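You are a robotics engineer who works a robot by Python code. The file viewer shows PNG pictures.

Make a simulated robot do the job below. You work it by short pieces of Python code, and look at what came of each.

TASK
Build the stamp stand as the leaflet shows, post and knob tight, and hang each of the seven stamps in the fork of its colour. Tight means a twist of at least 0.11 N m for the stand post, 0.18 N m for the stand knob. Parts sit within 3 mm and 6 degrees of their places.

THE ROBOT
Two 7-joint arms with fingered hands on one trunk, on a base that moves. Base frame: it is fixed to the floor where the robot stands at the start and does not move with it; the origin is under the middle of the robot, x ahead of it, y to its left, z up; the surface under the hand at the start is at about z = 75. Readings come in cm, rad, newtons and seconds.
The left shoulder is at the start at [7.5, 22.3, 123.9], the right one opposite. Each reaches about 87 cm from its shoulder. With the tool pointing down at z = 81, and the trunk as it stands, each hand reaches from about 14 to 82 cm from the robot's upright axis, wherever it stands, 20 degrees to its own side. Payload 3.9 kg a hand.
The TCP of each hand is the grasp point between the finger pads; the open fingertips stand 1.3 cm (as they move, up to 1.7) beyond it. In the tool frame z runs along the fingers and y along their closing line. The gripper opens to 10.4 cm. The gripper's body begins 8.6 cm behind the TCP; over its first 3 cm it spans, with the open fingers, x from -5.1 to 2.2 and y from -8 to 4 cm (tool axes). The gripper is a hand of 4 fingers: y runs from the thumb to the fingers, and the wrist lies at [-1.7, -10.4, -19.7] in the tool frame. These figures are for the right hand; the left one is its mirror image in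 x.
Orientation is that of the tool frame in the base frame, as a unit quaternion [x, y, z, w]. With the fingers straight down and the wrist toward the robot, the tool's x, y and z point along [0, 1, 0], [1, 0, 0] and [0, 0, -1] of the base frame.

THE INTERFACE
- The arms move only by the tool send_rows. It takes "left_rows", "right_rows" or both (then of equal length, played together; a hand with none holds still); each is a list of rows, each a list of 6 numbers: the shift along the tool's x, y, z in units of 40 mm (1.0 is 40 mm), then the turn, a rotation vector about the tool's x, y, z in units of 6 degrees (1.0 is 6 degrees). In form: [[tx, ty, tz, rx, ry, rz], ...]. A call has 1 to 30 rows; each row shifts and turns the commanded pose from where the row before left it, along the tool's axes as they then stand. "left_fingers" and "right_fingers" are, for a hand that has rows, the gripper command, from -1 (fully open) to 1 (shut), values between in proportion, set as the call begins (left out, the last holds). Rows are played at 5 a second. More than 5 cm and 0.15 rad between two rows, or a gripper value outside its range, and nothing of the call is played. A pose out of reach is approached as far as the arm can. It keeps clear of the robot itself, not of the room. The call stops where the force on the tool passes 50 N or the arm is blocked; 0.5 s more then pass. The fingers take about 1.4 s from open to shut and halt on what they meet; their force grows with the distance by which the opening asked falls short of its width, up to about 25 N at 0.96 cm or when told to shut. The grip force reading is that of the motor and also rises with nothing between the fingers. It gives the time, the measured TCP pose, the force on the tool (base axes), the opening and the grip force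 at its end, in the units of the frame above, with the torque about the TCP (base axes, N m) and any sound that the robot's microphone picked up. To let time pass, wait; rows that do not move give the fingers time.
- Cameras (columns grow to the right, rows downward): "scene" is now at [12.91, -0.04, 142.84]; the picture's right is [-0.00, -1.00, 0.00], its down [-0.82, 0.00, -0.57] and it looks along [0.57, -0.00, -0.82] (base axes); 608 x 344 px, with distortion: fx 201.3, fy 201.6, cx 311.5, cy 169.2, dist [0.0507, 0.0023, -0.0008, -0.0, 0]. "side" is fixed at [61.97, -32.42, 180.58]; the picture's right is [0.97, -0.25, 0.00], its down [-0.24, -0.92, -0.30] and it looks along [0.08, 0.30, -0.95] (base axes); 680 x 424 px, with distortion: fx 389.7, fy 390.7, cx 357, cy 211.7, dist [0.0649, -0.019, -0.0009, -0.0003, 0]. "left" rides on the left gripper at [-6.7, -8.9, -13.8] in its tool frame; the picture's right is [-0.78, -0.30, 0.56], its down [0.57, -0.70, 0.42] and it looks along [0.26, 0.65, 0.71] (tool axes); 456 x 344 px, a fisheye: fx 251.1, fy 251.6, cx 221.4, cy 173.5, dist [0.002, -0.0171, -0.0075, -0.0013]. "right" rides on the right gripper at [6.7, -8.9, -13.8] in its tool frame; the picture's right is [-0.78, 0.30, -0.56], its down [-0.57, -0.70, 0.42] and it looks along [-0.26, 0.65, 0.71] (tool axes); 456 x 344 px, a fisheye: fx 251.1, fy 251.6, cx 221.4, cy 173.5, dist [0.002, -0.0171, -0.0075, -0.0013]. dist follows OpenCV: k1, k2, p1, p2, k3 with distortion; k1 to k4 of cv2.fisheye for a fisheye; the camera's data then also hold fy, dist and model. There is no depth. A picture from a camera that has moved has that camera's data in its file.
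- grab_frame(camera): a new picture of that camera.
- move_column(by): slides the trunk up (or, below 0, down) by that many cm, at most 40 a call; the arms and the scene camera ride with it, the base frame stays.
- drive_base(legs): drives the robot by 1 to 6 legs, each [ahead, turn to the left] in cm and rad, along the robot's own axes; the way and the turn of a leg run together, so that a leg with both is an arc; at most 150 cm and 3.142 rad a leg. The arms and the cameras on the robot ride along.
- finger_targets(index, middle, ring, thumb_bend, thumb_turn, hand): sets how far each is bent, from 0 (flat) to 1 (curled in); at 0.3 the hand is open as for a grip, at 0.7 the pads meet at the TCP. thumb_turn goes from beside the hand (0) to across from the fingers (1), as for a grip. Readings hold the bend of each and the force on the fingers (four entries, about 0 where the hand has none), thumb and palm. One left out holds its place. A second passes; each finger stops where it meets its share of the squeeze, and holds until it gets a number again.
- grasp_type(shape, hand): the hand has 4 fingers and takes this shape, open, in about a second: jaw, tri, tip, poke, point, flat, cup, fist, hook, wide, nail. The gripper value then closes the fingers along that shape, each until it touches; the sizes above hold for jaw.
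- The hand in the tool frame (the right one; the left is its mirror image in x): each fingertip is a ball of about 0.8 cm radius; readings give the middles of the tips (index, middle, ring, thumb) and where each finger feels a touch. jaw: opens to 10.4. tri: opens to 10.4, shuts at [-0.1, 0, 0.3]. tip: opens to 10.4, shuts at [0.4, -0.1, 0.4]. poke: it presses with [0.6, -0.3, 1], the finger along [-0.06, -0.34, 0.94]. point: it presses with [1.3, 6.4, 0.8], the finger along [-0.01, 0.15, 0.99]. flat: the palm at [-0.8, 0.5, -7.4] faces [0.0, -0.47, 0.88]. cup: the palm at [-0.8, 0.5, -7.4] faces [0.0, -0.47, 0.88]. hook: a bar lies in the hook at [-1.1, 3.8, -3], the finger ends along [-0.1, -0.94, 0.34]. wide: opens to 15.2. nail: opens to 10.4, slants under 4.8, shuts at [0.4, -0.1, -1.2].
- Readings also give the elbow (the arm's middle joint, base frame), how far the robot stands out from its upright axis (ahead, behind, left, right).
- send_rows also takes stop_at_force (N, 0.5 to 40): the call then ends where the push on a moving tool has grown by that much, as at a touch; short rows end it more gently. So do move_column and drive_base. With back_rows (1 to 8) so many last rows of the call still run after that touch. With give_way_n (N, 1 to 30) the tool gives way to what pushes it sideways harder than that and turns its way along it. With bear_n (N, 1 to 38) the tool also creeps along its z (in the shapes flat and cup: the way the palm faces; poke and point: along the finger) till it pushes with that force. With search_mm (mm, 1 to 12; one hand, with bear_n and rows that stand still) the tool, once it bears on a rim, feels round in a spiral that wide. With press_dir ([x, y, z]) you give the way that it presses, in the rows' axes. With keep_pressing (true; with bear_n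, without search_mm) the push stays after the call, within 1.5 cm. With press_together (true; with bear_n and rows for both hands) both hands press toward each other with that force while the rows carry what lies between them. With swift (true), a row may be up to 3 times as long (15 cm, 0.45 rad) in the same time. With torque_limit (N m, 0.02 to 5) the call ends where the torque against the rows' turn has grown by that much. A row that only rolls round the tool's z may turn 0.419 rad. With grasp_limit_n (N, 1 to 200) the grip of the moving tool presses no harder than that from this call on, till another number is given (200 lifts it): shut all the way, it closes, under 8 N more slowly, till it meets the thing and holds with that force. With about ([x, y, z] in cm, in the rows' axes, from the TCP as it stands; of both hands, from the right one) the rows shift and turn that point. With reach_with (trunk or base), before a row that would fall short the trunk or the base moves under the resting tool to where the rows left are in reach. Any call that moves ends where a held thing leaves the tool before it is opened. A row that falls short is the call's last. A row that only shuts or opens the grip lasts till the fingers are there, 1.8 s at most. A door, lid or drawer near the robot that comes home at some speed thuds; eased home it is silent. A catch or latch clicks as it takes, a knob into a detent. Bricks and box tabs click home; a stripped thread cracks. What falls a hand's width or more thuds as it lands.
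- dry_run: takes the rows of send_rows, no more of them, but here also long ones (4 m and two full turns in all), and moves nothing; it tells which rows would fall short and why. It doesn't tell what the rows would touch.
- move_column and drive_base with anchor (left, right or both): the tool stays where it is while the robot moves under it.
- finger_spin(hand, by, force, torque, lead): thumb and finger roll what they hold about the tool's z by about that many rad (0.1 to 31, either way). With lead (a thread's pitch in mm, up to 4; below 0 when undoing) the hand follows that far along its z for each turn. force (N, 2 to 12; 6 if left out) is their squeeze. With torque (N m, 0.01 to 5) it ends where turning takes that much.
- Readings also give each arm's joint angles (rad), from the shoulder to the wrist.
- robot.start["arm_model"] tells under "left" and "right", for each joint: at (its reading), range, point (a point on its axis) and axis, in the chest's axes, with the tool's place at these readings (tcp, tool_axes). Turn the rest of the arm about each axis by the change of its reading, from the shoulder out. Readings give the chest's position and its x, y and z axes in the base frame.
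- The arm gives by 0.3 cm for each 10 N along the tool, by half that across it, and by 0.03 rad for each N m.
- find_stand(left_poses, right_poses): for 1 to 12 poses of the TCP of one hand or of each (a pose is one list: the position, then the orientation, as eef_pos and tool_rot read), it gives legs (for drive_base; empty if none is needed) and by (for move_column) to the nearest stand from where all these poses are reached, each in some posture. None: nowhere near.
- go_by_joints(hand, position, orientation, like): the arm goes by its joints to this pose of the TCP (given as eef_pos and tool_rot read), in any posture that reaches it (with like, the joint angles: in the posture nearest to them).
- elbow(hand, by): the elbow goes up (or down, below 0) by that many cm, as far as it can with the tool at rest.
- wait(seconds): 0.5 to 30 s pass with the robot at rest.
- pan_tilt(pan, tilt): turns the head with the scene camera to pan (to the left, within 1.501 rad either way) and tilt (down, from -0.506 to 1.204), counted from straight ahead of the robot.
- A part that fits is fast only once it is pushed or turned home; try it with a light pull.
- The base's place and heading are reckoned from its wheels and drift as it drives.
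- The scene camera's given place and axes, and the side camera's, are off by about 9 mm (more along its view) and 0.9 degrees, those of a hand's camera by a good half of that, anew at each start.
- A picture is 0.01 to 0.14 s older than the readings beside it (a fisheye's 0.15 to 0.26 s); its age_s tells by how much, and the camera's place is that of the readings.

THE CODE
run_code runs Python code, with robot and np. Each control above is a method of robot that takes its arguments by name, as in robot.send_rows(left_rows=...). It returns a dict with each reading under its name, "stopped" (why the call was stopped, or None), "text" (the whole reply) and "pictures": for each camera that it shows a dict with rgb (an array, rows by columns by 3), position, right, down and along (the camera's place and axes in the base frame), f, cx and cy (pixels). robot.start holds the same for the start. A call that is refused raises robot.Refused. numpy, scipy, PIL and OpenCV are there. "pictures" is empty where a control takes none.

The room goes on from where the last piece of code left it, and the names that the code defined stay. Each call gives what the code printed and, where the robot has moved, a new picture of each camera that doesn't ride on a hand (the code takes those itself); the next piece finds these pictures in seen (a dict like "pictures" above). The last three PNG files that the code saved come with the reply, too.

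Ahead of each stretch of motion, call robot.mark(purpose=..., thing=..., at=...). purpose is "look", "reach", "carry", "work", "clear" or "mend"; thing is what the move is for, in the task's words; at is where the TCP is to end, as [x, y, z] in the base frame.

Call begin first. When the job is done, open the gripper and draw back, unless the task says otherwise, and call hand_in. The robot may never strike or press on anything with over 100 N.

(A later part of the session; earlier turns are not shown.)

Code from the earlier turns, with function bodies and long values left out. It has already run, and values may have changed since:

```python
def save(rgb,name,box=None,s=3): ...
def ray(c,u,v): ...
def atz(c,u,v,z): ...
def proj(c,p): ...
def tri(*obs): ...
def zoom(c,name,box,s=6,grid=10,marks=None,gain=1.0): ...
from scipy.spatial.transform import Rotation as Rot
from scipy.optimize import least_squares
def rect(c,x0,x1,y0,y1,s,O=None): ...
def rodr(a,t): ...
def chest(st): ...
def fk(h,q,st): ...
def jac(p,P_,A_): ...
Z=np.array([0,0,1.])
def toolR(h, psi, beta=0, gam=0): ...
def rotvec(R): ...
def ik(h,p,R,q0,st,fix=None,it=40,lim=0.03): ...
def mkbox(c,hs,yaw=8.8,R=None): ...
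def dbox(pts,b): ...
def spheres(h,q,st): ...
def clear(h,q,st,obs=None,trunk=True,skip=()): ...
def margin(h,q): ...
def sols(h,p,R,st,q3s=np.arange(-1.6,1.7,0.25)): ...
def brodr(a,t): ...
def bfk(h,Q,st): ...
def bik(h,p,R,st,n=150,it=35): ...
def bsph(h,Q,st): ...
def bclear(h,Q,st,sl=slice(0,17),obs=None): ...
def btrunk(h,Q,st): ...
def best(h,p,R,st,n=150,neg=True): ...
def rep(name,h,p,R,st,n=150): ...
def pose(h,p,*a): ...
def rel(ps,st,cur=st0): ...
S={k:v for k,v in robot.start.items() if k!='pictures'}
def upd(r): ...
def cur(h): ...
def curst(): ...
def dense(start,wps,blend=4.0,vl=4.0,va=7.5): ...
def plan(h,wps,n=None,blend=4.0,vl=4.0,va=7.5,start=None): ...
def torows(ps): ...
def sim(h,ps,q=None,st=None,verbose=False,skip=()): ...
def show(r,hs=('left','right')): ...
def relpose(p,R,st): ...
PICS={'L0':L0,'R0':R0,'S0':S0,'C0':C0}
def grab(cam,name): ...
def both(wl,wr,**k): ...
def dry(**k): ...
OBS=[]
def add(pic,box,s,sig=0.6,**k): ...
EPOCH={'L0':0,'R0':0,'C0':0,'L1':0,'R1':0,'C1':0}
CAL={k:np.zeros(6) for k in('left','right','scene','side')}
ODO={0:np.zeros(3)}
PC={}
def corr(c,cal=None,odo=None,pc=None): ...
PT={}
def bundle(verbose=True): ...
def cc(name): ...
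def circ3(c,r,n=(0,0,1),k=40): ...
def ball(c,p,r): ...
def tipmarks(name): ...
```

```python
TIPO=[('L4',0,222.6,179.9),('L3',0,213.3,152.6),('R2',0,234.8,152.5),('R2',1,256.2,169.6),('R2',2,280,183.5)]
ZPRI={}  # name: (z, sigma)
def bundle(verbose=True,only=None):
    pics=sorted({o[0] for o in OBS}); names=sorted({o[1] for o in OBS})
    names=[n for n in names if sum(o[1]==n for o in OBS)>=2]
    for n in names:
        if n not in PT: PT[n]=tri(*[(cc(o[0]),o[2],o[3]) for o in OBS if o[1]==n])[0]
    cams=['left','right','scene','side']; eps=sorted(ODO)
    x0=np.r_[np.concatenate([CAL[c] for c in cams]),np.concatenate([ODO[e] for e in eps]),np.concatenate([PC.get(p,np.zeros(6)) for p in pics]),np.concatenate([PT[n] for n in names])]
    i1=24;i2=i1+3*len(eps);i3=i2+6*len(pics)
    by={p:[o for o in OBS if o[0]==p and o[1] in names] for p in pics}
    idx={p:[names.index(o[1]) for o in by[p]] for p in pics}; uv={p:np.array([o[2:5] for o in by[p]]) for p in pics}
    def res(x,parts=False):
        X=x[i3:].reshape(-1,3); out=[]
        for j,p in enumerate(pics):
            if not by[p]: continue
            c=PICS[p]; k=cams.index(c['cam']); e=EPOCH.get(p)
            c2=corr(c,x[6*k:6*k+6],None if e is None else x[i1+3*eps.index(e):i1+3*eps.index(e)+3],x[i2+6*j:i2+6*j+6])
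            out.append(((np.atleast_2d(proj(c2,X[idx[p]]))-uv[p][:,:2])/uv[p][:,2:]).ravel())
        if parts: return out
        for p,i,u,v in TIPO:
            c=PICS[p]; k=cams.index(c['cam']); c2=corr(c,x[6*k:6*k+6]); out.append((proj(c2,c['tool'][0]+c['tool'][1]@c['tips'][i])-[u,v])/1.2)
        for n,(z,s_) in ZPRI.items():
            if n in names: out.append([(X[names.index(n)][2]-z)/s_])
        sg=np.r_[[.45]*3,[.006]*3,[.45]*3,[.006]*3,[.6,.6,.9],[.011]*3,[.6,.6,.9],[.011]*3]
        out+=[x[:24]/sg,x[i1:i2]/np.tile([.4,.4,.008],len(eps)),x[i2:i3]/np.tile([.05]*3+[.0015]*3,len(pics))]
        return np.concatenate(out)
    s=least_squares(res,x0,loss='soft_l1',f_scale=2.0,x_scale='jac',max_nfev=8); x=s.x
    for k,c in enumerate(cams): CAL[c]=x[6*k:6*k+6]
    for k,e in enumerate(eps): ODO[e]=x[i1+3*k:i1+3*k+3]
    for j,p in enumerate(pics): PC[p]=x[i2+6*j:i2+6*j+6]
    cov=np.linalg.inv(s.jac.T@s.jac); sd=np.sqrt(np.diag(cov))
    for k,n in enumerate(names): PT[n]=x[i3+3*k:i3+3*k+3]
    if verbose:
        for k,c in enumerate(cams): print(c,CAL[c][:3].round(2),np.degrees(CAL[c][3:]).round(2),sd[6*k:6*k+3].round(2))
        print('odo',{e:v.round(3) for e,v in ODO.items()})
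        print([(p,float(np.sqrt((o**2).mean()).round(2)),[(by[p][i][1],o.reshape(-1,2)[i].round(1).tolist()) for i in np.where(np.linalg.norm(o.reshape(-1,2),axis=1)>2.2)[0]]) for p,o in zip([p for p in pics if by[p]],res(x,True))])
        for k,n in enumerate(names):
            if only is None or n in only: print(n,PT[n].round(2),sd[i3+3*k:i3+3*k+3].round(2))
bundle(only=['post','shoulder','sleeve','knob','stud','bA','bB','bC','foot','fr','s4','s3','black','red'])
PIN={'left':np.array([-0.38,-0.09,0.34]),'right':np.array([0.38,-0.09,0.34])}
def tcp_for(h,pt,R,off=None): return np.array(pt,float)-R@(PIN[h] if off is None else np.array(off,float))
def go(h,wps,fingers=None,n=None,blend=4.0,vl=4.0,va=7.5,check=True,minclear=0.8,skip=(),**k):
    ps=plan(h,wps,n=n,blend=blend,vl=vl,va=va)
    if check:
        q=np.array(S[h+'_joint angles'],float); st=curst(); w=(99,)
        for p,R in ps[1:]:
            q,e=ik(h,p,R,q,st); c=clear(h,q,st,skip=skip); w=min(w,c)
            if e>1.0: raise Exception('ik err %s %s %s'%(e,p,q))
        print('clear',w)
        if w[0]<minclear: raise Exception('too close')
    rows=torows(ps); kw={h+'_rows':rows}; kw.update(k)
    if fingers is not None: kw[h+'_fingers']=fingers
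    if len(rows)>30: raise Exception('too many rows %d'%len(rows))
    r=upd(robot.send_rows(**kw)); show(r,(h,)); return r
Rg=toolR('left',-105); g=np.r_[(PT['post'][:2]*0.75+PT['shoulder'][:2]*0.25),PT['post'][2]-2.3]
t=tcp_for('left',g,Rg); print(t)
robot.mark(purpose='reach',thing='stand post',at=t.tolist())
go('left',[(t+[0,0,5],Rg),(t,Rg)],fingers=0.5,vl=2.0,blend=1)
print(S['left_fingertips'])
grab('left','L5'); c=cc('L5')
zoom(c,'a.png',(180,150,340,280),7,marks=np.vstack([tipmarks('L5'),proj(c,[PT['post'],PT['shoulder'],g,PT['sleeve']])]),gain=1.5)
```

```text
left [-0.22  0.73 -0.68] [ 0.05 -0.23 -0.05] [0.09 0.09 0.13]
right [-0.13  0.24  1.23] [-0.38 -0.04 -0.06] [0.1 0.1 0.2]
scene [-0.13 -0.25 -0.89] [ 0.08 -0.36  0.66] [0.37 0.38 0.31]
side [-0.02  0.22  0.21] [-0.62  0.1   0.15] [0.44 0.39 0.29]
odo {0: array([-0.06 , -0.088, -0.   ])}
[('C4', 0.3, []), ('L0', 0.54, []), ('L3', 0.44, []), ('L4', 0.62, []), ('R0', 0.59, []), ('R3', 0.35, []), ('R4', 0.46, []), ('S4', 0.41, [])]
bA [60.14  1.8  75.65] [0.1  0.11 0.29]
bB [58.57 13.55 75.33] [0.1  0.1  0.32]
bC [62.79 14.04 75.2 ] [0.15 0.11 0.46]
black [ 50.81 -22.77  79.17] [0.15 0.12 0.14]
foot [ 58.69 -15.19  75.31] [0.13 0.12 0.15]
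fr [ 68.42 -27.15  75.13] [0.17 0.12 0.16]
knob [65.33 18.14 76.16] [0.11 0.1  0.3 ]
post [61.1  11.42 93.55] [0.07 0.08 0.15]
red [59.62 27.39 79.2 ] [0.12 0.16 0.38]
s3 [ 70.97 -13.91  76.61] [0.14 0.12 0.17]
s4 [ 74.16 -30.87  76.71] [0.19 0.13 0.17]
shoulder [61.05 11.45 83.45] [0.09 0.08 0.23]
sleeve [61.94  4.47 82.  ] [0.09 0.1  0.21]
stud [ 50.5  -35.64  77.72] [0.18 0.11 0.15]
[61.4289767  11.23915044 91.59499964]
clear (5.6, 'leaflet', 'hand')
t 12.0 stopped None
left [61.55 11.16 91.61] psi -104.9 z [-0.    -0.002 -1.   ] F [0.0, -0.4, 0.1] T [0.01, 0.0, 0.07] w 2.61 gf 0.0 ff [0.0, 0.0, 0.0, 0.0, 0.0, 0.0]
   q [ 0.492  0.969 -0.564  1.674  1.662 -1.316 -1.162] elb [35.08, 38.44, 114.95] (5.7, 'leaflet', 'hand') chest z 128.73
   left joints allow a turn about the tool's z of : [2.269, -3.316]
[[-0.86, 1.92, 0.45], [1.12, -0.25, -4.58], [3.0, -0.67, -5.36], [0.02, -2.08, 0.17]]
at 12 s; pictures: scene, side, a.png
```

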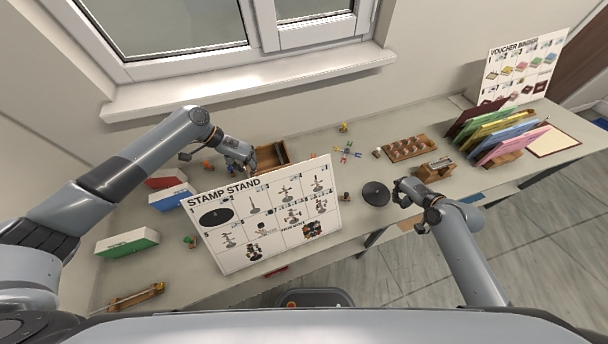

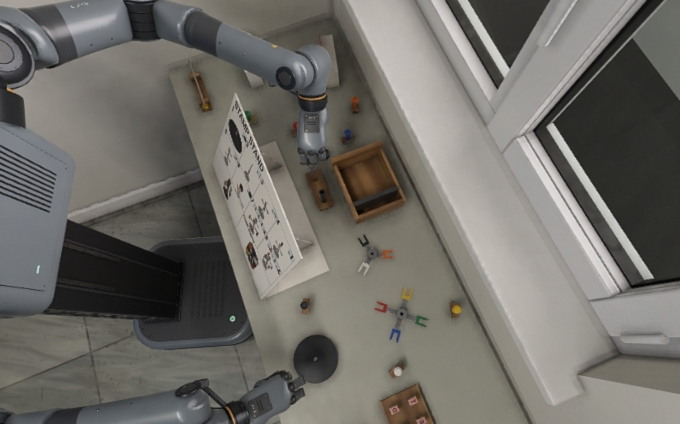

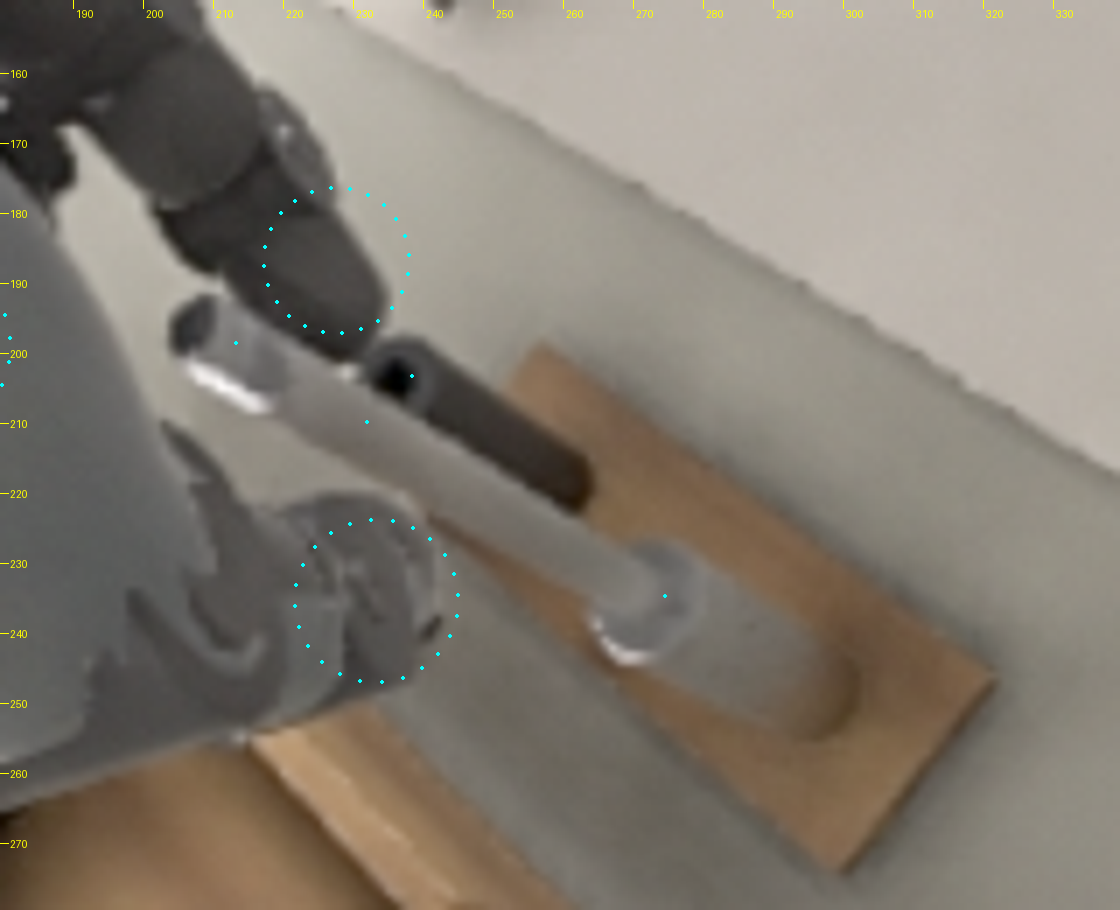

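```python
grab('left','L5'); c=cc('L5'); print(c['age_s'],c['position'],cur('left')[0]+cur('left')[1]@np.array([-6.7,-8.9,-13.8]))
zoom(c,'a.png',(180,150,340,280),7,marks=np.vstack([tipmarks('L5'),proj(c,[PT['post'],PT['shoulder'],g,PT['sleeve'],PT['bA'],PT['bB'],PT['bC']])]),gain=1.5)
for k in ('L3','L4','L0','R4'):
    c=PICS[k];p,R=c['tool'];print(k,(R.T@(c['position']-p)).round(2),(R.T@c['along']).round(4),(R.T@c['right']).round(4))
```

```text
0.194 [ 58.05610545  22.24120441 105.60478961] [ 57.37579326  21.51431629 105.39057082]
L3 [ -6.91  -8.83 -13.78] [0.2651 0.6461 0.7157] [-0.7775 -0.2958  0.5549]
L4 [ -6.8   -8.88 -13.87] [0.263  0.6479 0.7148] [-0.777  -0.2971  0.5551]
L0 [ -6.8   -9.02 -13.89] [0.2632 0.6488 0.714 ] [-0.775  -0.2986  0.5571]
R4 [  6.84  -8.99 -13.75] [-0.2658  0.6461  0.7155] [-0.7769  0.2958 -0.5557]
at 12 s; pictures: a.png
```

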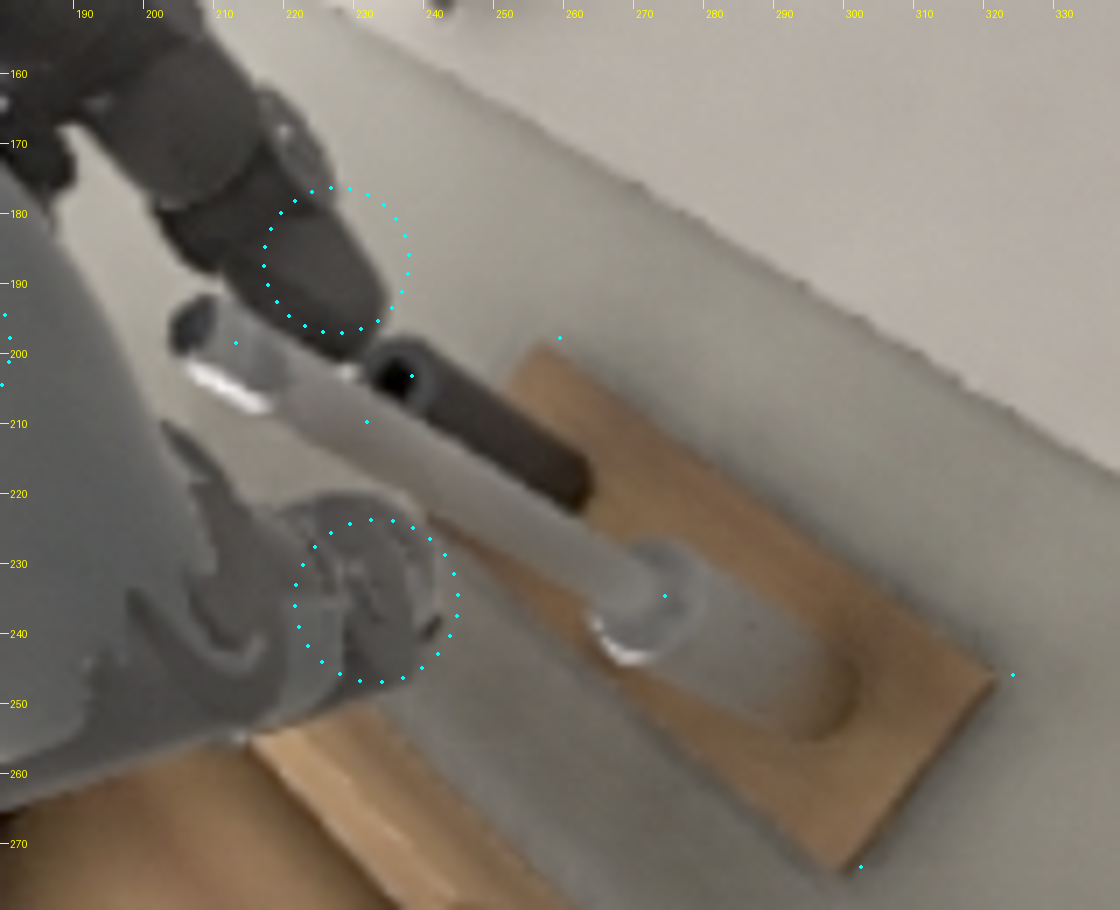

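```python
MIR=np.diag([-1.,1,1])
def camM(c):
    M=np.stack([c['right'],c['down'],c['along']],1); U,_,Vt=np.linalg.svd(M); return U@Vt
ps_=[];Ms=[]
for k,c in PICS.items():
    if c['cam'] in('left','right'):
        p,R=c['tool']; d=R.T@(np.array(c['position'])-p); M=R.T@camM(c)
        if c['cam']=='left': d=MIR@d; M=MIR@M@MIR
        ps_.append(d);Ms.append(M)
print(np.mean(ps_,0),np.std(ps_,0),len(ps_))
mp=np.mean(ps_,0); mM=Rot.from_matrix(np.array(Ms)).mean().as_matrix()
print((Rot.from_matrix(np.array(Ms))*Rot.from_matrix(mM).inv()).as_rotvec().std(0))
MOUNT={'right':(mp,mM),'left':(MIR@mp,MIR@mM@MIR)}
def fuse(c,est=None,w=0.0):
    if 'raw' not in c: c['raw']=(np.array(c['position']),camM(c),c['tool'])
    pc_,Mc,(p,R)=c['raw']; m,M=MOUNT[c['cam']]
    R2=Mc@M.T; Rm=Rot.from_matrix(np.array([R,R2])).mean().as_matrix()
    pm=(p+pc_-Rm@m)/2
    if est is not None:
        pm=pm*(1-w)+est[0]*w; Rm=Rot.from_matrix(np.array([Rm,est[1]])).mean(weights=[1-w,w]).as_matrix()
    c['tool']=(pm,Rm); c['position']=pm+Rm@m; Mn=Rm@M; c['right'],c['down'],c['along']=Mn.T
for k,c in PICS.items():
    if c['cam'] in('left','right'): fuse(c)
for k in('L2','L3','L4','L5','R2','R3','R4'): print(k,PICS[k]['tool'][0].round(2),PICS[k]['raw'][2][0])
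add('L5',(180,150),7,sleeve=(395,376),shoulder=(647,601),bA=(541,342),bB=(997,680),bC=(839,872),post=(222,348))
bundle(only=['post','shoulder','sleeve','knob','stud','bA','bB','bC','foot','fr','s4','s3','black','red'])
c=cc('L5'); p,R=c['tool']; print('post in tool',R.T@(PT['post']-p),R.T@(PT['shoulder']-p))
```

```text
[  6.81934739  -8.91697427 -13.76912962] [0.09799341 0.059358   0.06285532] 11
[0.00095485 0.00102468 0.00161714]
L2 [ 64.84   9.64 103.09] [ 64.82   9.73 103.12]
L3 [ 64.92   9.64 103.04] [ 64.89   9.69 103.04]
L4 [60.88 11.65 99.04] [60.88 11.67 98.99]
L5 [61.63 11.12 91.58] [61.55 11.16 91.61]
R2 [ 43.9  -30.05 109.38] [ 43.92 -30.04 109.42]
R3 [ 43.92 -30.08 109.32] [ 43.95 -30.06 109.3 ]
R4 [ 45.34 -38.16  84.06] [ 45.38 -38.16  84.09]
left [-0.22  0.71 -0.73] [ 0.17 -0.17 -0.06] [0.09 0.09 0.13]
right [-0.2   0.33  1.22] [-0.29  0.11 -0.02] [0.1 0.1 0.2]
scene [-0.18 -0.16 -0.87] [ 0.16 -0.3   0.68] [0.37 0.37 0.3 ]
side [-0.1   0.23  0.24] [-0.63  0.14  0.2 ] [0.44 0.39 0.29]
odo {0: array([-0.033, -0.014, -0.001])}
[('C4', 0.28, []), ('L0', 0.61, [('post', [1.1, 2.3])]), ('L3', 0.41, []), ('L4', 0.58, []), ('L5', 0.4, []), ('R0', 0.59, []), ('R3', 0.36, []), ('R4', 0.44, []), ('S4', 0.4, [])]
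bA [60.18  1.76 75.83] [0.09 0.11 0.24]
bB [58.61 13.5  75.4 ] [0.08 0.09 0.27]
bC [62.88 13.94 75.22] [0.11 0.11 0.41]
black [ 50.81 -22.79  79.19] [0.14 0.12 0.13]
foot [ 58.69 -15.23  75.38] [0.12 0.12 0.15]
fr [ 68.39 -27.17  75.25] [0.16 0.12 0.16]
knob [65.35 18.07 76.24] [0.11 0.1  0.3 ]
post [61.09 11.4  93.58] [0.06 0.07 0.13]
red [59.65 27.31 79.26] [0.11 0.15 0.37]
s3 [ 70.95 -13.96  76.72] [0.14 0.12 0.17]
s4 [ 74.11 -30.89  76.84] [0.18 0.13 0.17]
shoulder [61.07 11.41 83.52] [0.07 0.08 0.19]
sleeve [61.93  4.44 82.16] [0.08 0.09 0.18]
stud [ 50.48 -35.64  77.79] [0.17 0.11 0.15]
post in tool [-0.59498198 -0.11791379 -1.99990221] [-0.61784473 -0.14672239  8.06670115]
at 12 s; pictures: none, as the robot has not moved
```

```python
def still(h,n=1,fingers=None,**k):
    kw={h+'_rows':[[0]*6]*n}; kw.update(k)
    if fingers is not None: kw[h+'_fingers']=fingers
    r=upd(robot.send_rows(**kw)); show(r,(h,)); print('   tips',S[h+'_fingertips']); return r
def rows(h,rw,fingers=None,**k):
    kw={h+'_rows':[[float(x) for x in r_] for r_ in rw]}; kw.update(k)
    if fingers is not None: kw[h+'_fingers']=fingers
    r=upd(robot.send_rows(**kw)); show(r,(h,)); print('   tips',S[h+'_fingertips']); return r
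def grab(cam,name):
    c=robot.grab_frame(camera=cam)['pictures'][cam]; c['cam']=cam
    if cam in('left','right'): c['tool']=cur(cam); c['tips']=np.array(S[cam+'_fingertips']); fuse(c)
    c['tools']={h:cur(h) for h in('left','right')}
    PICS[name]=c; PC.pop(name,None); return cc(name)
rows('left',[[-0.19/4,0,0,0,0,0]],fingers=0.62)
still('left',2,fingers=1,grasp_limit_n=16)
c=grab('left','L6')
zoom(c,'a.png',(180,150,340,280),7,marks=np.vstack([tipmarks('L6'),proj(c,[PT['post'],PT['shoulder'],PT['sleeve'],PT['bA'],PT['bB'],PT['bC']])]),gain=1.5)
```

```text
t 12.7 stopped None
left [61.47 11.22 91.56] psi -104.9 z [-0.    -0.002 -1.   ] F [-1.0, -0.1, 0.0] T [0.01, -0.01, -0.01] w 2.17 gf 5.9 ff [0.0, 0.0, 0.0, 0.0, 0.1, 0.1]
   q [ 0.497  0.983 -0.579  1.679  1.672 -1.3   -1.164] elb [35.42, 38.39, 115.63] (5.6, 'leaflet', 'hand') chest z 128.8
   left joints allow a turn about the tool's z of : [2.269, -3.316]
   tips [[-0.8, 1.53, 0.31], [1.1, -0.4, -4.72], [3.07, -0.7, -5.6], [-0.02, -1.48, 0.17]]
t 15.1 stopped None
left [61.48 11.22 91.53] psi -104.9 z [-0.    -0.002 -1.   ] F [-0.3, 0.2, 0.4] T [0.0, 0.02, -0.02] w 0.06 gf 16.3 ff [16.3, 0.0, 0.1, 0.1, 16.2, 0.1]
   q [ 0.497  0.981 -0.579  1.677  1.674 -1.3   -1.164] elb [35.42, 38.39, 115.63] (5.6, 'leaflet', 'hand') chest z 128.8
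   left_mean force : [0.06, -0.12, 0.08]
   left_touch : [[-0.53, 0.32, 0.4], None, None, [-0.01, -0.48, 0.17]]
   right_mean force : [-0.09, 0.29, -0.01]
   left joints allow a turn about the tool's z of : [2.269, -3.316]
   tips [[-0.75, 0.67, 0.41], [1.09, -0.32, -5.69], [3.05, -0.53, -6.43], [0.31, -0.85, 0.24]]
at 15 s; pictures: scene, side, a.png
```

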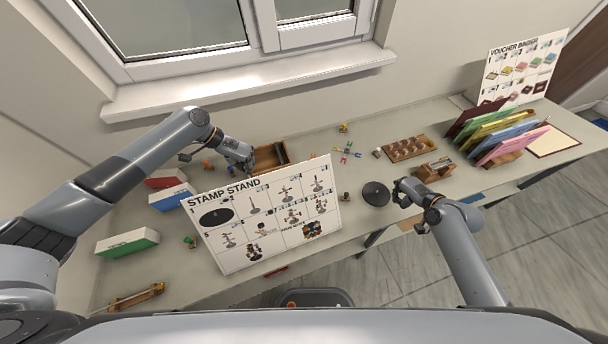

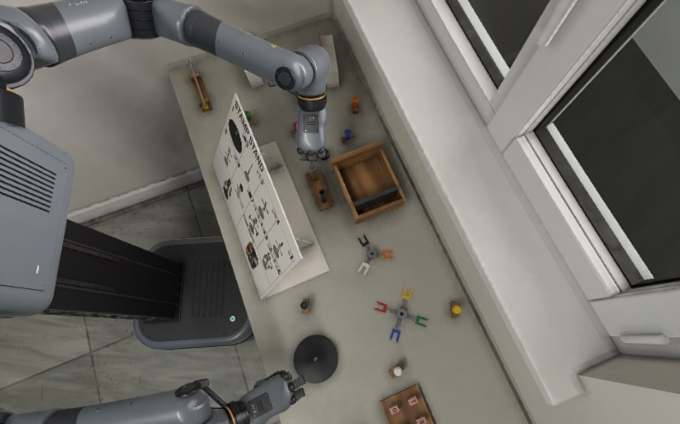

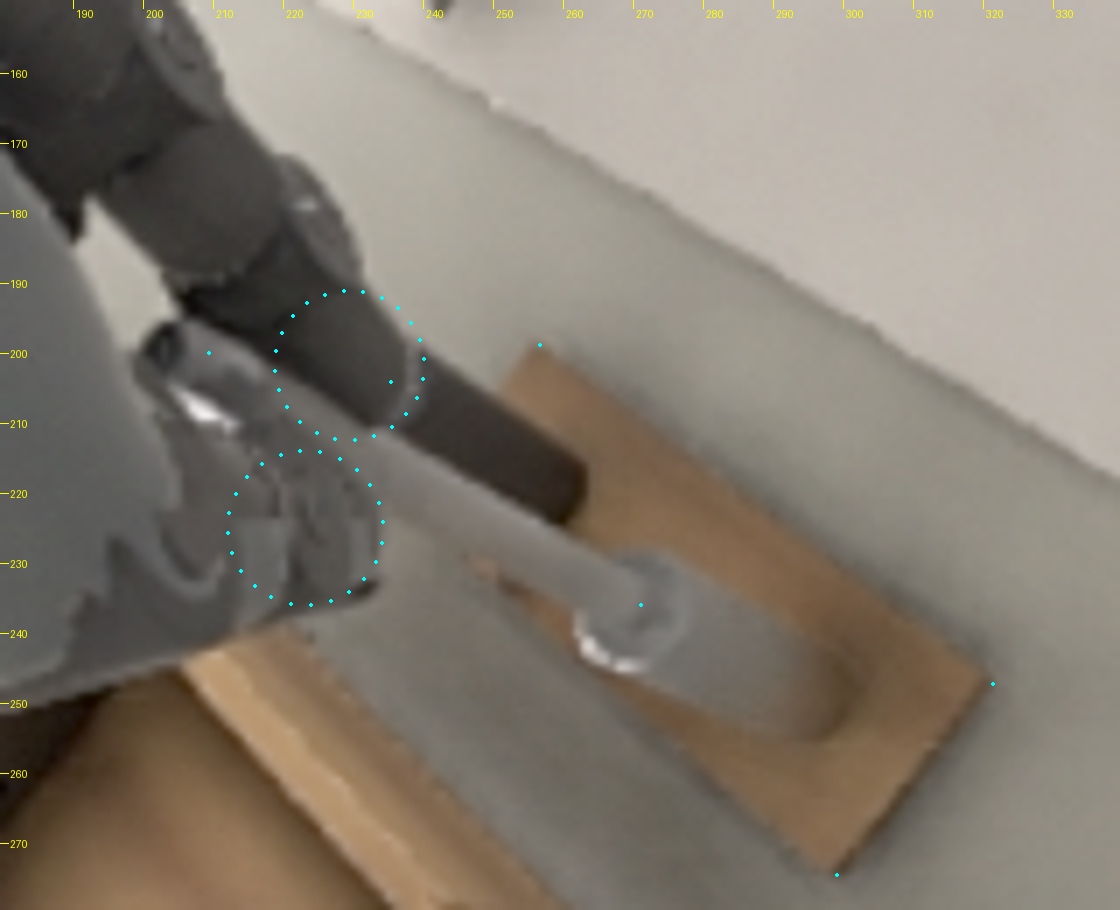

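```python
robot.mark(purpose='carry',thing='stand post',at=[50.6,-35.6,96])
p,R=cur('left')
go('left',[(p+[0,0,3],R)],vl=0.8,blend=0.1,stop_at_force=8)
print(S['left_fingertips'],S.get('left_touch'))
c=grab('left','L7')
zoom(c,'a.png',(180,150,340,280),7,marks=tipmarks('L7'),gain=1.5)
```

```text
clear (5.7, 'leaflet', 'hand')
t 16.9 stopped None
left [61.35 11.36 94.49] psi -104.9 z [-0.    -0.002 -1.   ] F [-0.9, 0.2, -1.9] T [0.01, -0.01, 0.03] w 0.07 gf 16.1 ff [17.4, 0.1, 0.0, 0.0, 17.4, 0.0]
   q [ 0.504  1.021 -0.541  1.733  1.703 -1.332 -1.119] elb [35.45, 39.5, 116.83] (6.2, 'leaflet', 'hand') chest z 128.8
   left_touch : [[-0.49, 0.28, 0.39], None, None, [-0.09, -0.38, 0.24]]
   left joints allow a turn about the tool's z of : [2.443, -2.793]
[[-0.75, 0.67, 0.41], [1.11, -0.2, -5.75], [3.05, -0.53, -6.43], [0.15, -0.86, 0.19]] [[-0.49, 0.28, 0.39], None, None, [-0.09, -0.38, 0.24]]
at 17 s; pictures: scene, side, a.png
```

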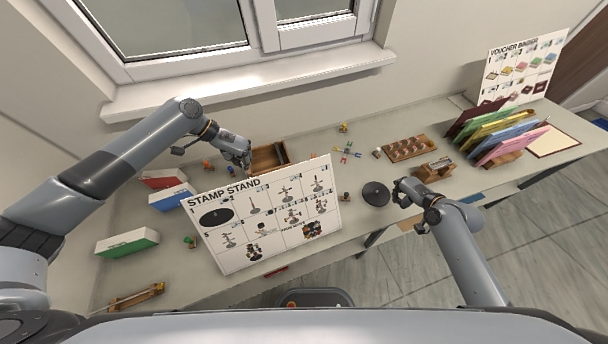

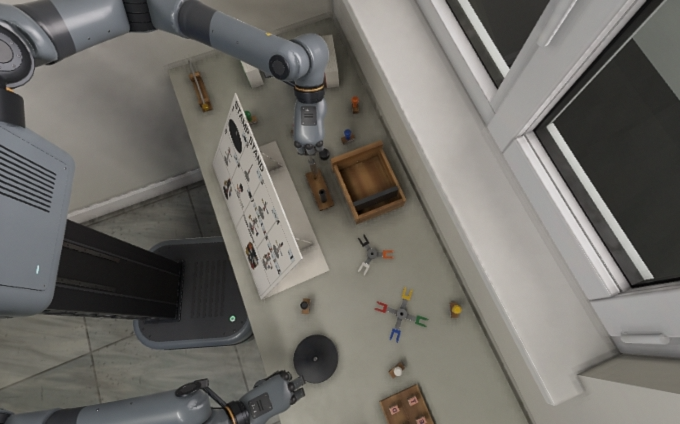

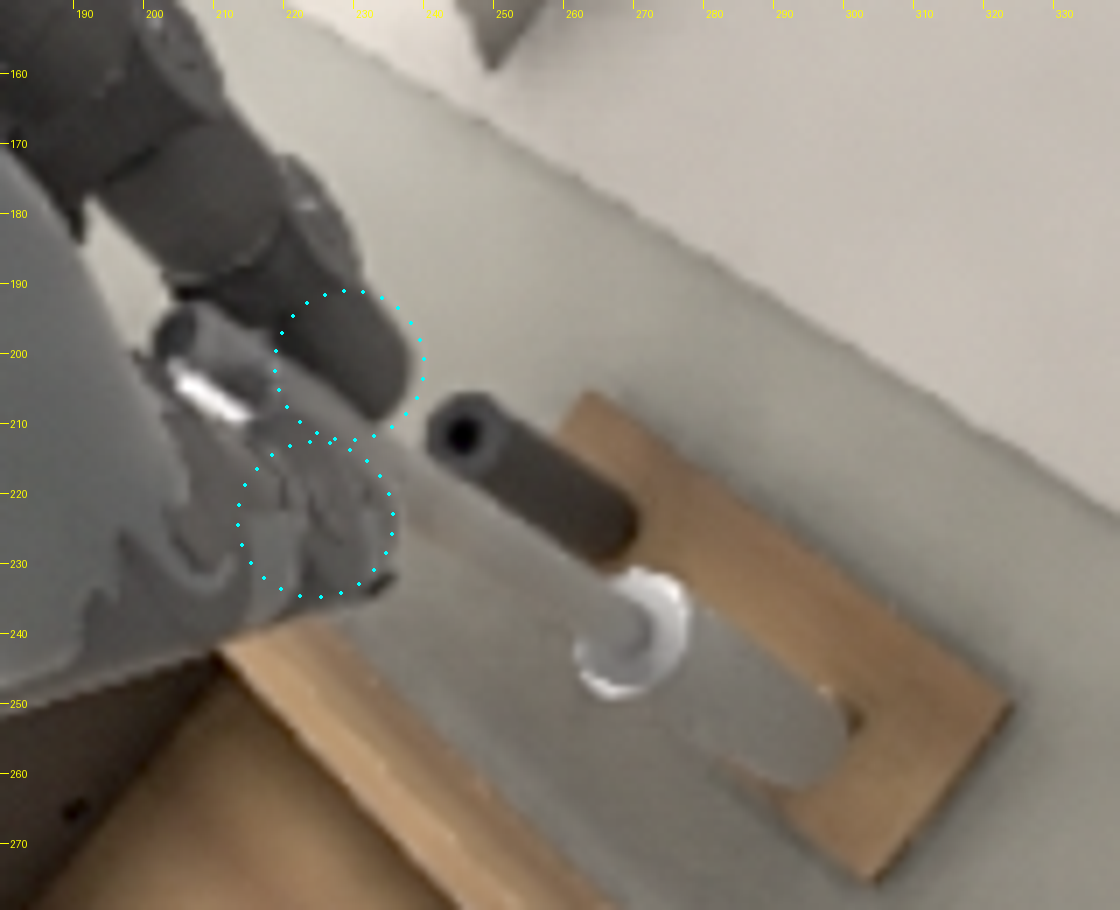

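```python
def camat(h,p,R):
    m,M=MOUNT[h]; c=dict(PICS['R4' if h=='right' else 'L4']); Mn=R@M
    c.update(position=p+R@m,right=Mn[:,0],down=Mn[:,1],along=Mn[:,2]); return corr(c)
stud=PT['stud'].copy()
marks=[]
for psi,gam,ang in [(10,20,-110),(10,25,-95),(0,25,-110),(20,25,-100)]:
    R=toolR('right',psi,0,gam); tipc=np.r_[stud[:2]+4.4*np.array([np.cos(np.radians(ang)),np.sin(np.radians(ang))]),76.7]
    p=tipc-R@np.array([0.55,-0.64,0.16]); c=camat('right',p,R)
    m=proj(c,[stud+[0,0,z] for z in (-1.2,0,1,3,6)]); marks.append(m); print(psi,gam,ang,p.round(1),c['position'].round(1),m.round(0).tolist())
    q=sim('right',plan('right',[(p,R)]))
zoom(PICS['R4'],'a.png',(100,60,330,300),4,marks=np.vstack(marks),gain=1.5)
p,R=cur('left'); Rs=toolR('left',-65)
wl=[(p+[0,0,8],R),((62.5,-3,103),toolR('left',-95)),((62,-24,102),toolR('left',-75)),((51,-35.8,98.5),Rs)]
pl=plan('left',wl,vl=3.2); ql=sim('left',pl,verbose=True)
sim('left',plan('left',[((51,-35.8,92),Rs)],start=pl[-1]),q=ql)
```

```text
10 20 -110 [ 49.6 -40.2  77.1] [ 36.4 -36.   86.1] [[175.0, 174.0], [185.0, 162.0], [194.0, 152.0], [214.0, 129.0], [247.0, 92.0]]
right sim: rows 4 maxerr 0.0 worst (3.1, 'table', 'hand') at 3 end q [-0.23  0.43 -0.11  1.7   0.92 -0.51 -0.62] elb [  2. -34. 103.] minmargin (0.52, 4)
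10 25 -95 [ 50.7 -40.5  77.1] [ 36.8 -36.4  85. ] [[165.0, 180.0], [175.0, 167.0], [185.0, 155.0], [205.0, 130.0], [239.0, 90.0]]
right sim: rows 4 maxerr 0.01 worst (2.7, 'table', 'hand') at 3 end q [-0.22  0.48 -0.13  1.66  1.11 -0.4  -0.76] elb [  2. -36. 103.] minmargin (0.53, 4)
0 25 -110 [ 49.5 -40.3  77.1] [ 36.5 -33.9  85. ] [[168.0, 178.0], [178.0, 165.0], [187.0, 154.0], [207.0, 130.0], [241.0, 90.0]]
right sim: rows 4 maxerr 0.0 worst (2.7, 'table', 'hand') at 3 end q [-0.29  0.26 -0.06  1.72  0.72 -0.39 -0.53] elb [  1. -30. 101.] minmargin (0.52, 4)
20 25 -100 [ 50.4 -40.3  77.1] [ 36.  -38.7  85. ] [[174.0, 176.0], [184.0, 164.0], [193.0, 153.0], [212.0, 129.0], [244.0, 92.0]]
right sim: rows 4 maxerr 0.01 worst (2.7, 'table', 'hand') at 3 end q [-0.16  0.59 -0.13  1.6   1.49 -0.52 -1.08] elb [  3. -39. 104.] minmargin (0.53, 4)
[61.4 11.4 96.1] [ 0.51  1.04 -0.53  1.75  1.72 -1.35 -1.1 ] 0.0 (6.1, 'leaflet', 'hand')
[61.4 11.3 99.1] [ 0.54  1.07 -0.49  1.79  1.75 -1.38 -1.05] 0.0 (6.4, 'leaflet', 'hand')
[ 61.4  10.3 101.4] [ 0.57  1.07 -0.48  1.82  1.76 -1.4  -0.99] 0.0 (6.7, 'leaflet', 'hand')
[ 61.6   8.2 102.5] [ 0.61  1.05 -0.5   1.83  1.74 -1.39 -0.92] 0.0 (7.0, 'leaflet', 'hand')
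[ 61.8   5.2 102.7] [ 0.66  1.   -0.54  1.83  1.68 -1.36 -0.83] 0.0 (7.0, 'leaflet', 'hand')
[ 62.1   2.  102.8] [ 0.7   0.94 -0.59  1.83  1.62 -1.32 -0.74] 0.0 (7.0, 'leaflet', 'hand')
[ 62.3  -1.1 102.9] [ 0.75  0.88 -0.64  1.81  1.56 -1.3  -0.65] 0.0 (7.0, 'leaflet', 'hand')
[ 62.4  -4.2 102.9] [ 0.79  0.82 -0.69  1.8   1.49 -1.26 -0.55] 0.0 (6.8, 'leaflet', 'hand')
[ 62.4  -7.4 102.8] [ 0.83  0.76 -0.73  1.78  1.41 -1.23 -0.45] 0.0 (6.5, 'leaflet', 'hand')
[ 62.3 -10.6 102.6] [ 0.87  0.69 -0.78  1.75  1.34 -1.2  -0.35] 0.0 (6.2, 'leaflet', 'hand')
[ 62.2 -13.7 102.5] [ 0.91  0.62 -0.82  1.71  1.26 -1.17 -0.26] 0.0 (6.3, 'leaflet', 'hand')
[ 62.2 -16.9 102.3] [ 0.94  0.55 -0.87  1.66  1.19 -1.15 -0.16] 0.0 (6.6, 'leaflet', 'hand')
[ 62.1 -20.  102.2] [ 0.98  0.47 -0.9   1.59  1.12 -1.13 -0.07] 0.0 (6.1, 'leaflet', 'hand')
[ 61.5 -22.9 101.9] [ 1.01  0.4  -0.94  1.54  1.05 -1.11  0.02] 0.0 (6.3, 'leaflet', 'hand')
[ 60.3 -25.6 101.5] [ 1.03  0.33 -0.98  1.51  0.97 -1.1   0.12] 0.0 (6.9, 'leaflet', 'hand')
[ 58.4 -27.9 100.8] [ 1.03  0.27 -1.01  1.5   0.89 -1.09  0.22] 0.0 (7.9, 'leaflet', 'fore')
[ 56.3 -30.2 100.2] [ 1.03  0.21 -1.05  1.48  0.82 -1.09  0.31] 0.0 (7.7, 'leaflet', 'fore')
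[ 54.2 -32.4  99.5] [ 1.03  0.15 -1.09  1.45  0.74 -1.09  0.41] 0.0 (7.7, 'leaflet', 'fore')
[ 52.1 -34.7  98.8] [ 1.04  0.07 -1.12  1.41  0.68 -1.1   0.5 ] 0.0 (8.1, 'leaflet', 'fore')
[ 51.  -35.8  98.5] [ 1.04  0.04 -1.14  1.38  0.65 -1.1   0.54] 0.0 (8.4, 'leaflet', 'fore')
left sim: rows 20 maxerr 0.0 worst (6.1, 'leaflet', 'hand') at 0 end q [ 1.04  0.04 -1.14  1.38  0.65 -1.1   0.54] elb [ 41.   9. 115.] minmargin (0.44, 2)
left sim: rows 3 maxerr 0.0 worst (7.8, 'leaflet', 'fore') at 1 end q [ 0.97 -0.   -1.22  1.26  0.59 -0.96  0.53] elb [ 40.   8. 113.] minmargin (0.4, 2)
at 17 s; pictures: a.png
```

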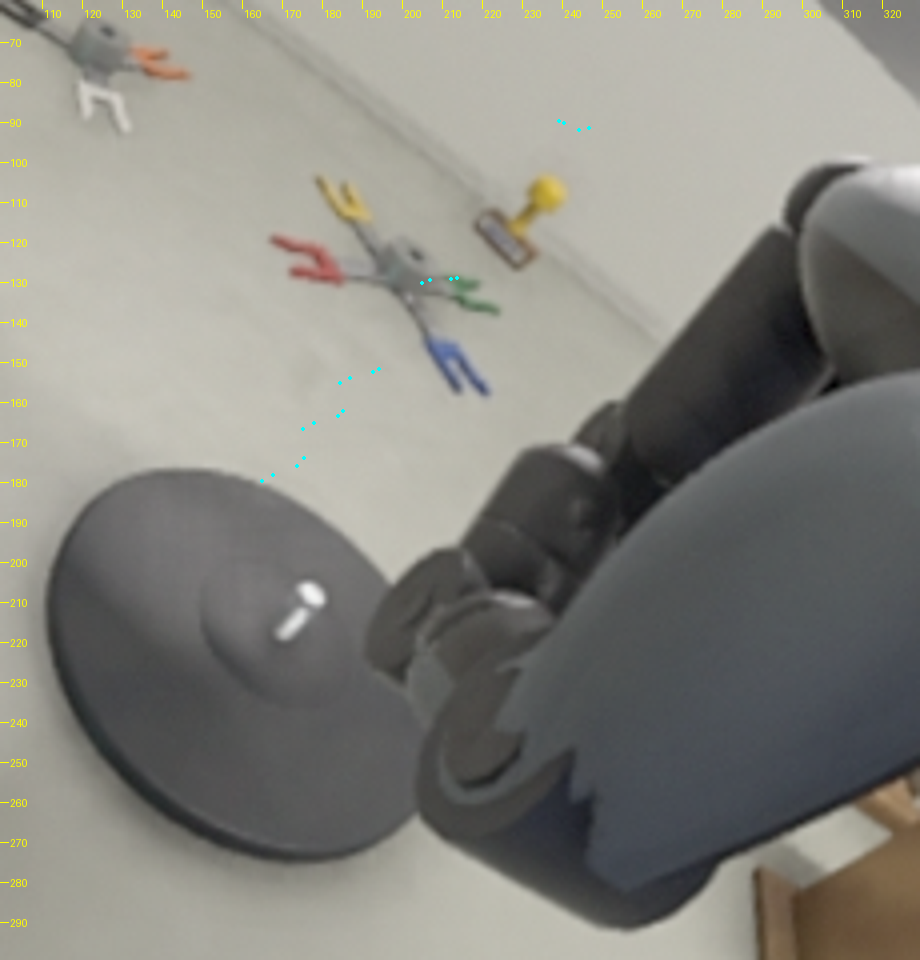

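```python
Rp=toolR('right',10,0,20); ang=-115
tipc=np.r_[stud[:2]+4.4*np.array([np.cos(np.radians(ang)),np.sin(np.radians(ang))]),77.9]
pp=tipc-Rp@np.array([0.55,-0.64,0.16])
wl[-1]=((50.8,-35.8,97.0),Rs)
pl,pr=both(wl,[(pp,Rp)],vl=3.0)
robot.mark(purpose='carry',thing='stand post',at=[50.8,-35.8,97])
r=upd(robot.send_rows(left_rows=torows(pl),right_rows=torows(pr))); show(r); print(S['left_fingertips'],S.get('left_touch'))
a=grab('left','L8'); b=grab('right','R8'); grab('side','S8'); grab('scene','C8')
zoom(a,'a.png',(180,150,380,330),5.5,marks=proj(a,[stud,stud]),gain=1.5)
zoom(b,'b.png',(100,0,340,260),4.2,marks=proj(b,[stud+[0,0,z] for z in range(0,18,2)]),gain=1.4)
```

```text
t 18.2 stopped stopped in row 4 (left hand): the held thing left the tool; the commanded pose is now the measured one
left [ 61.34  10.93 100.23] psi -104.6 z [ 0.002 -0.002 -1.   ] F [0.5, -0.8, 0.1] T [0.04, 0.0, 0.02] w 0.06 gf 15.6 ff [0.0, 0.0, 0.0, 0.0, 0.0, 0.0]
   q [ 0.543  1.07  -0.478  1.812  1.752 -1.389 -1.023] elb [36.04, 39.88, 118.21] (6.4, 'leaflet', 'hand') chest z 128.93
right [ 45.81 -38.03  83.37] psi 10.1 z [ 0.335  0.059 -0.941] F [-0.4, -0.3, -0.4] T [-0.01, -0.03, -0.01] w 0.0 gf 0.1 ff [0.0, 0.1, 0.0, 0.1, 0.0, 0.1]
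   q [-0.408  0.403 -0.054  2.018  0.764 -0.637 -0.475] elb [-3.36, -32.73, 103.46] (9.6, 'table', 'hand') chest z 128.93
   left joints allow a turn about the tool's z of : [2.443, -2.618]
   right joints allow a turn about the tool's z of : [0.524, -4.887]
   stopped in row 4 (left hand) : the held thing left the tool; the commanded pose is now the measured one
[[-0.69, 0.28, 0.26], [1.11, -0.2, -5.75], [3.05, -0.53, -6.43], [0.22, -0.41, 0.15]] [[-0.49, 0.28, 0.39], None, None, [-0.09, -0.38, 0.24]]
at 18 s; pictures: scene, side, a.png, b.png
```

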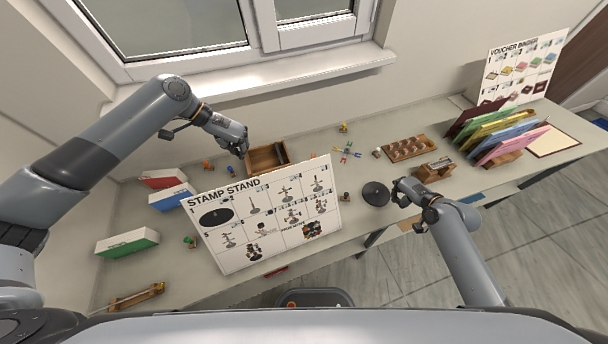

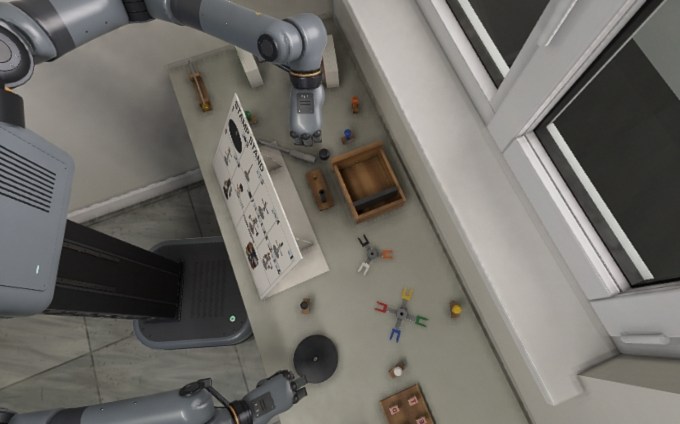

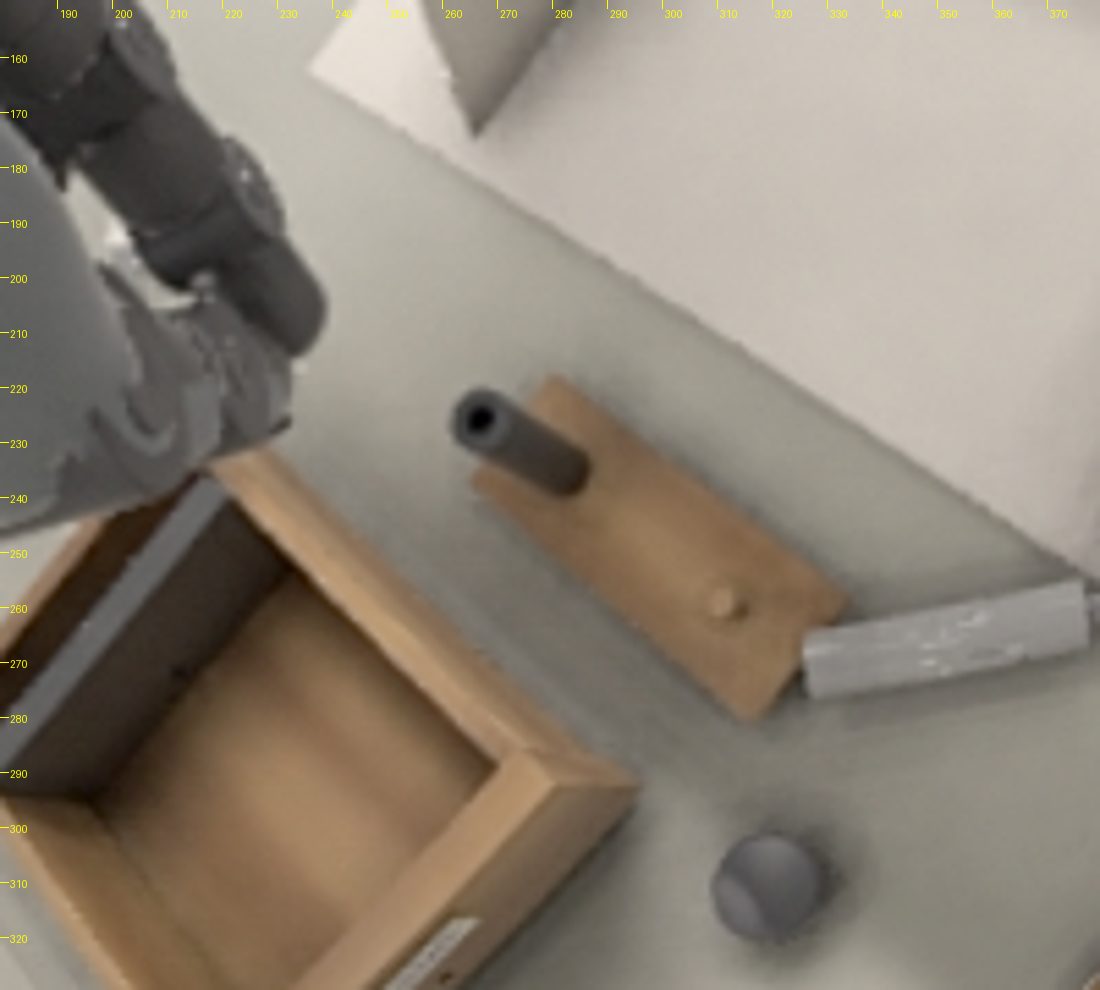

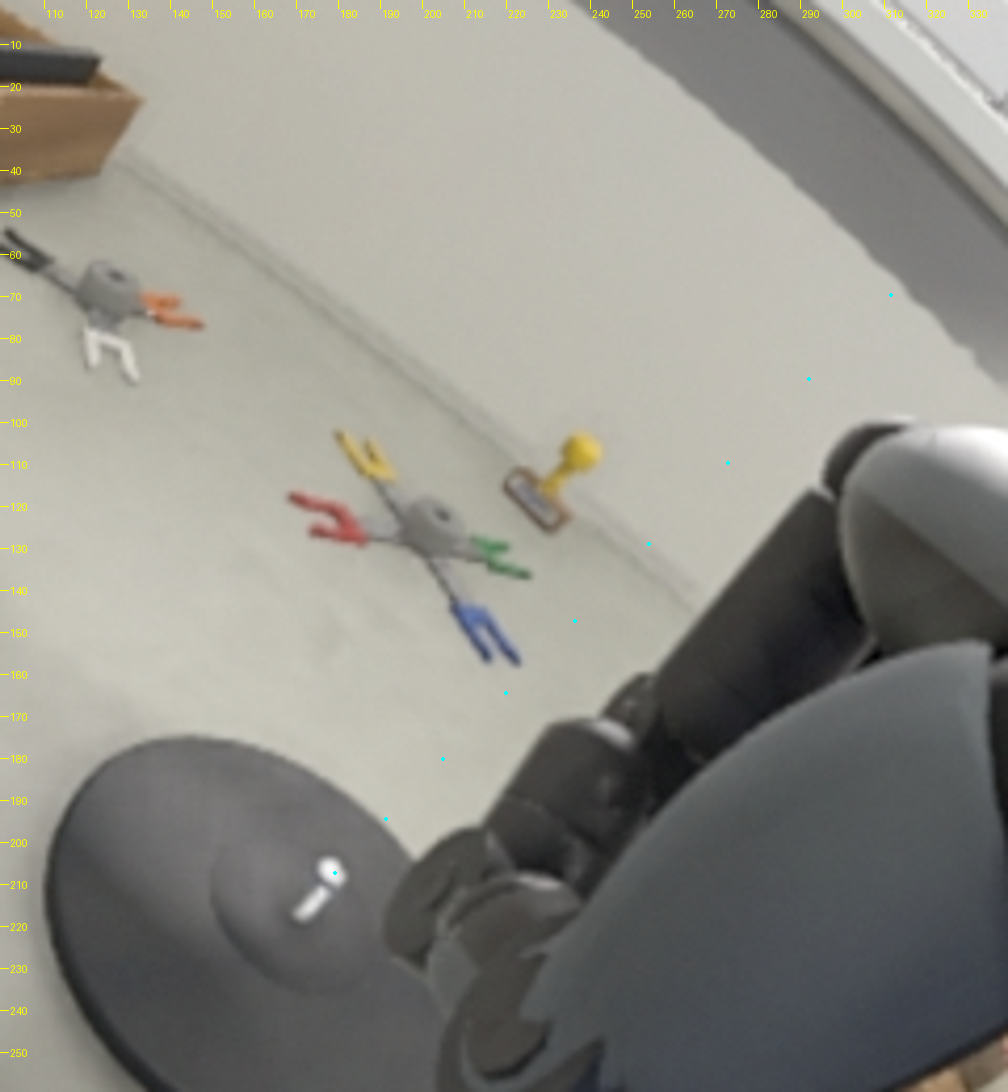

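```python
def upd(r):
    for h in('left','right'):
        S.pop(h+'_touch',None)
    for k,v in r.items():
        if k not in('pictures',): S[k]=v
    return r
print(r['text'][-600:])
robot.mark(purpose='mend',thing='stand post',at=[60,17,77])
r=upd(robot.wait(seconds=1.0))
a=grab('left','L9'); s=grab('side','S9')
zoom(a,'a.png',(200,100,456,344),4.4,gain=1.3)
zoom(s,'b.png',(225,85,385,225),7,gain=1.4)
```

```text
8, 0.403, -0.054, 2.018, 0.764, -0.637, -0.475]
right_elbow: [-3.36, -32.73, 103.46]
left joints allow a turn about the tool's z of: [2.443, -2.618]
right joints allow a turn about the tool's z of: [0.524, -4.887]
trunk travel left (down, up): [-74.1, 19.9]
robot x, y, heading: [5.5, -0.94, -0.199]
stands out: [59.1, 24.3, 53.5, 41.3]
chest position: [5.76, -0.59, 128.93]
chest axes: [[0.9799, -0.1996, -0.0001], [0.1996, 0.9799, -0.0007], [0.0002, 0.0007, 1.0]]
head pan, tilt: [-0.005, 0.969]
stopped in row 4 (left hand): the held thing left the tool; the commanded pose is now the measured one
at 20 s; pictures: scene, side, a.png, b.png
```

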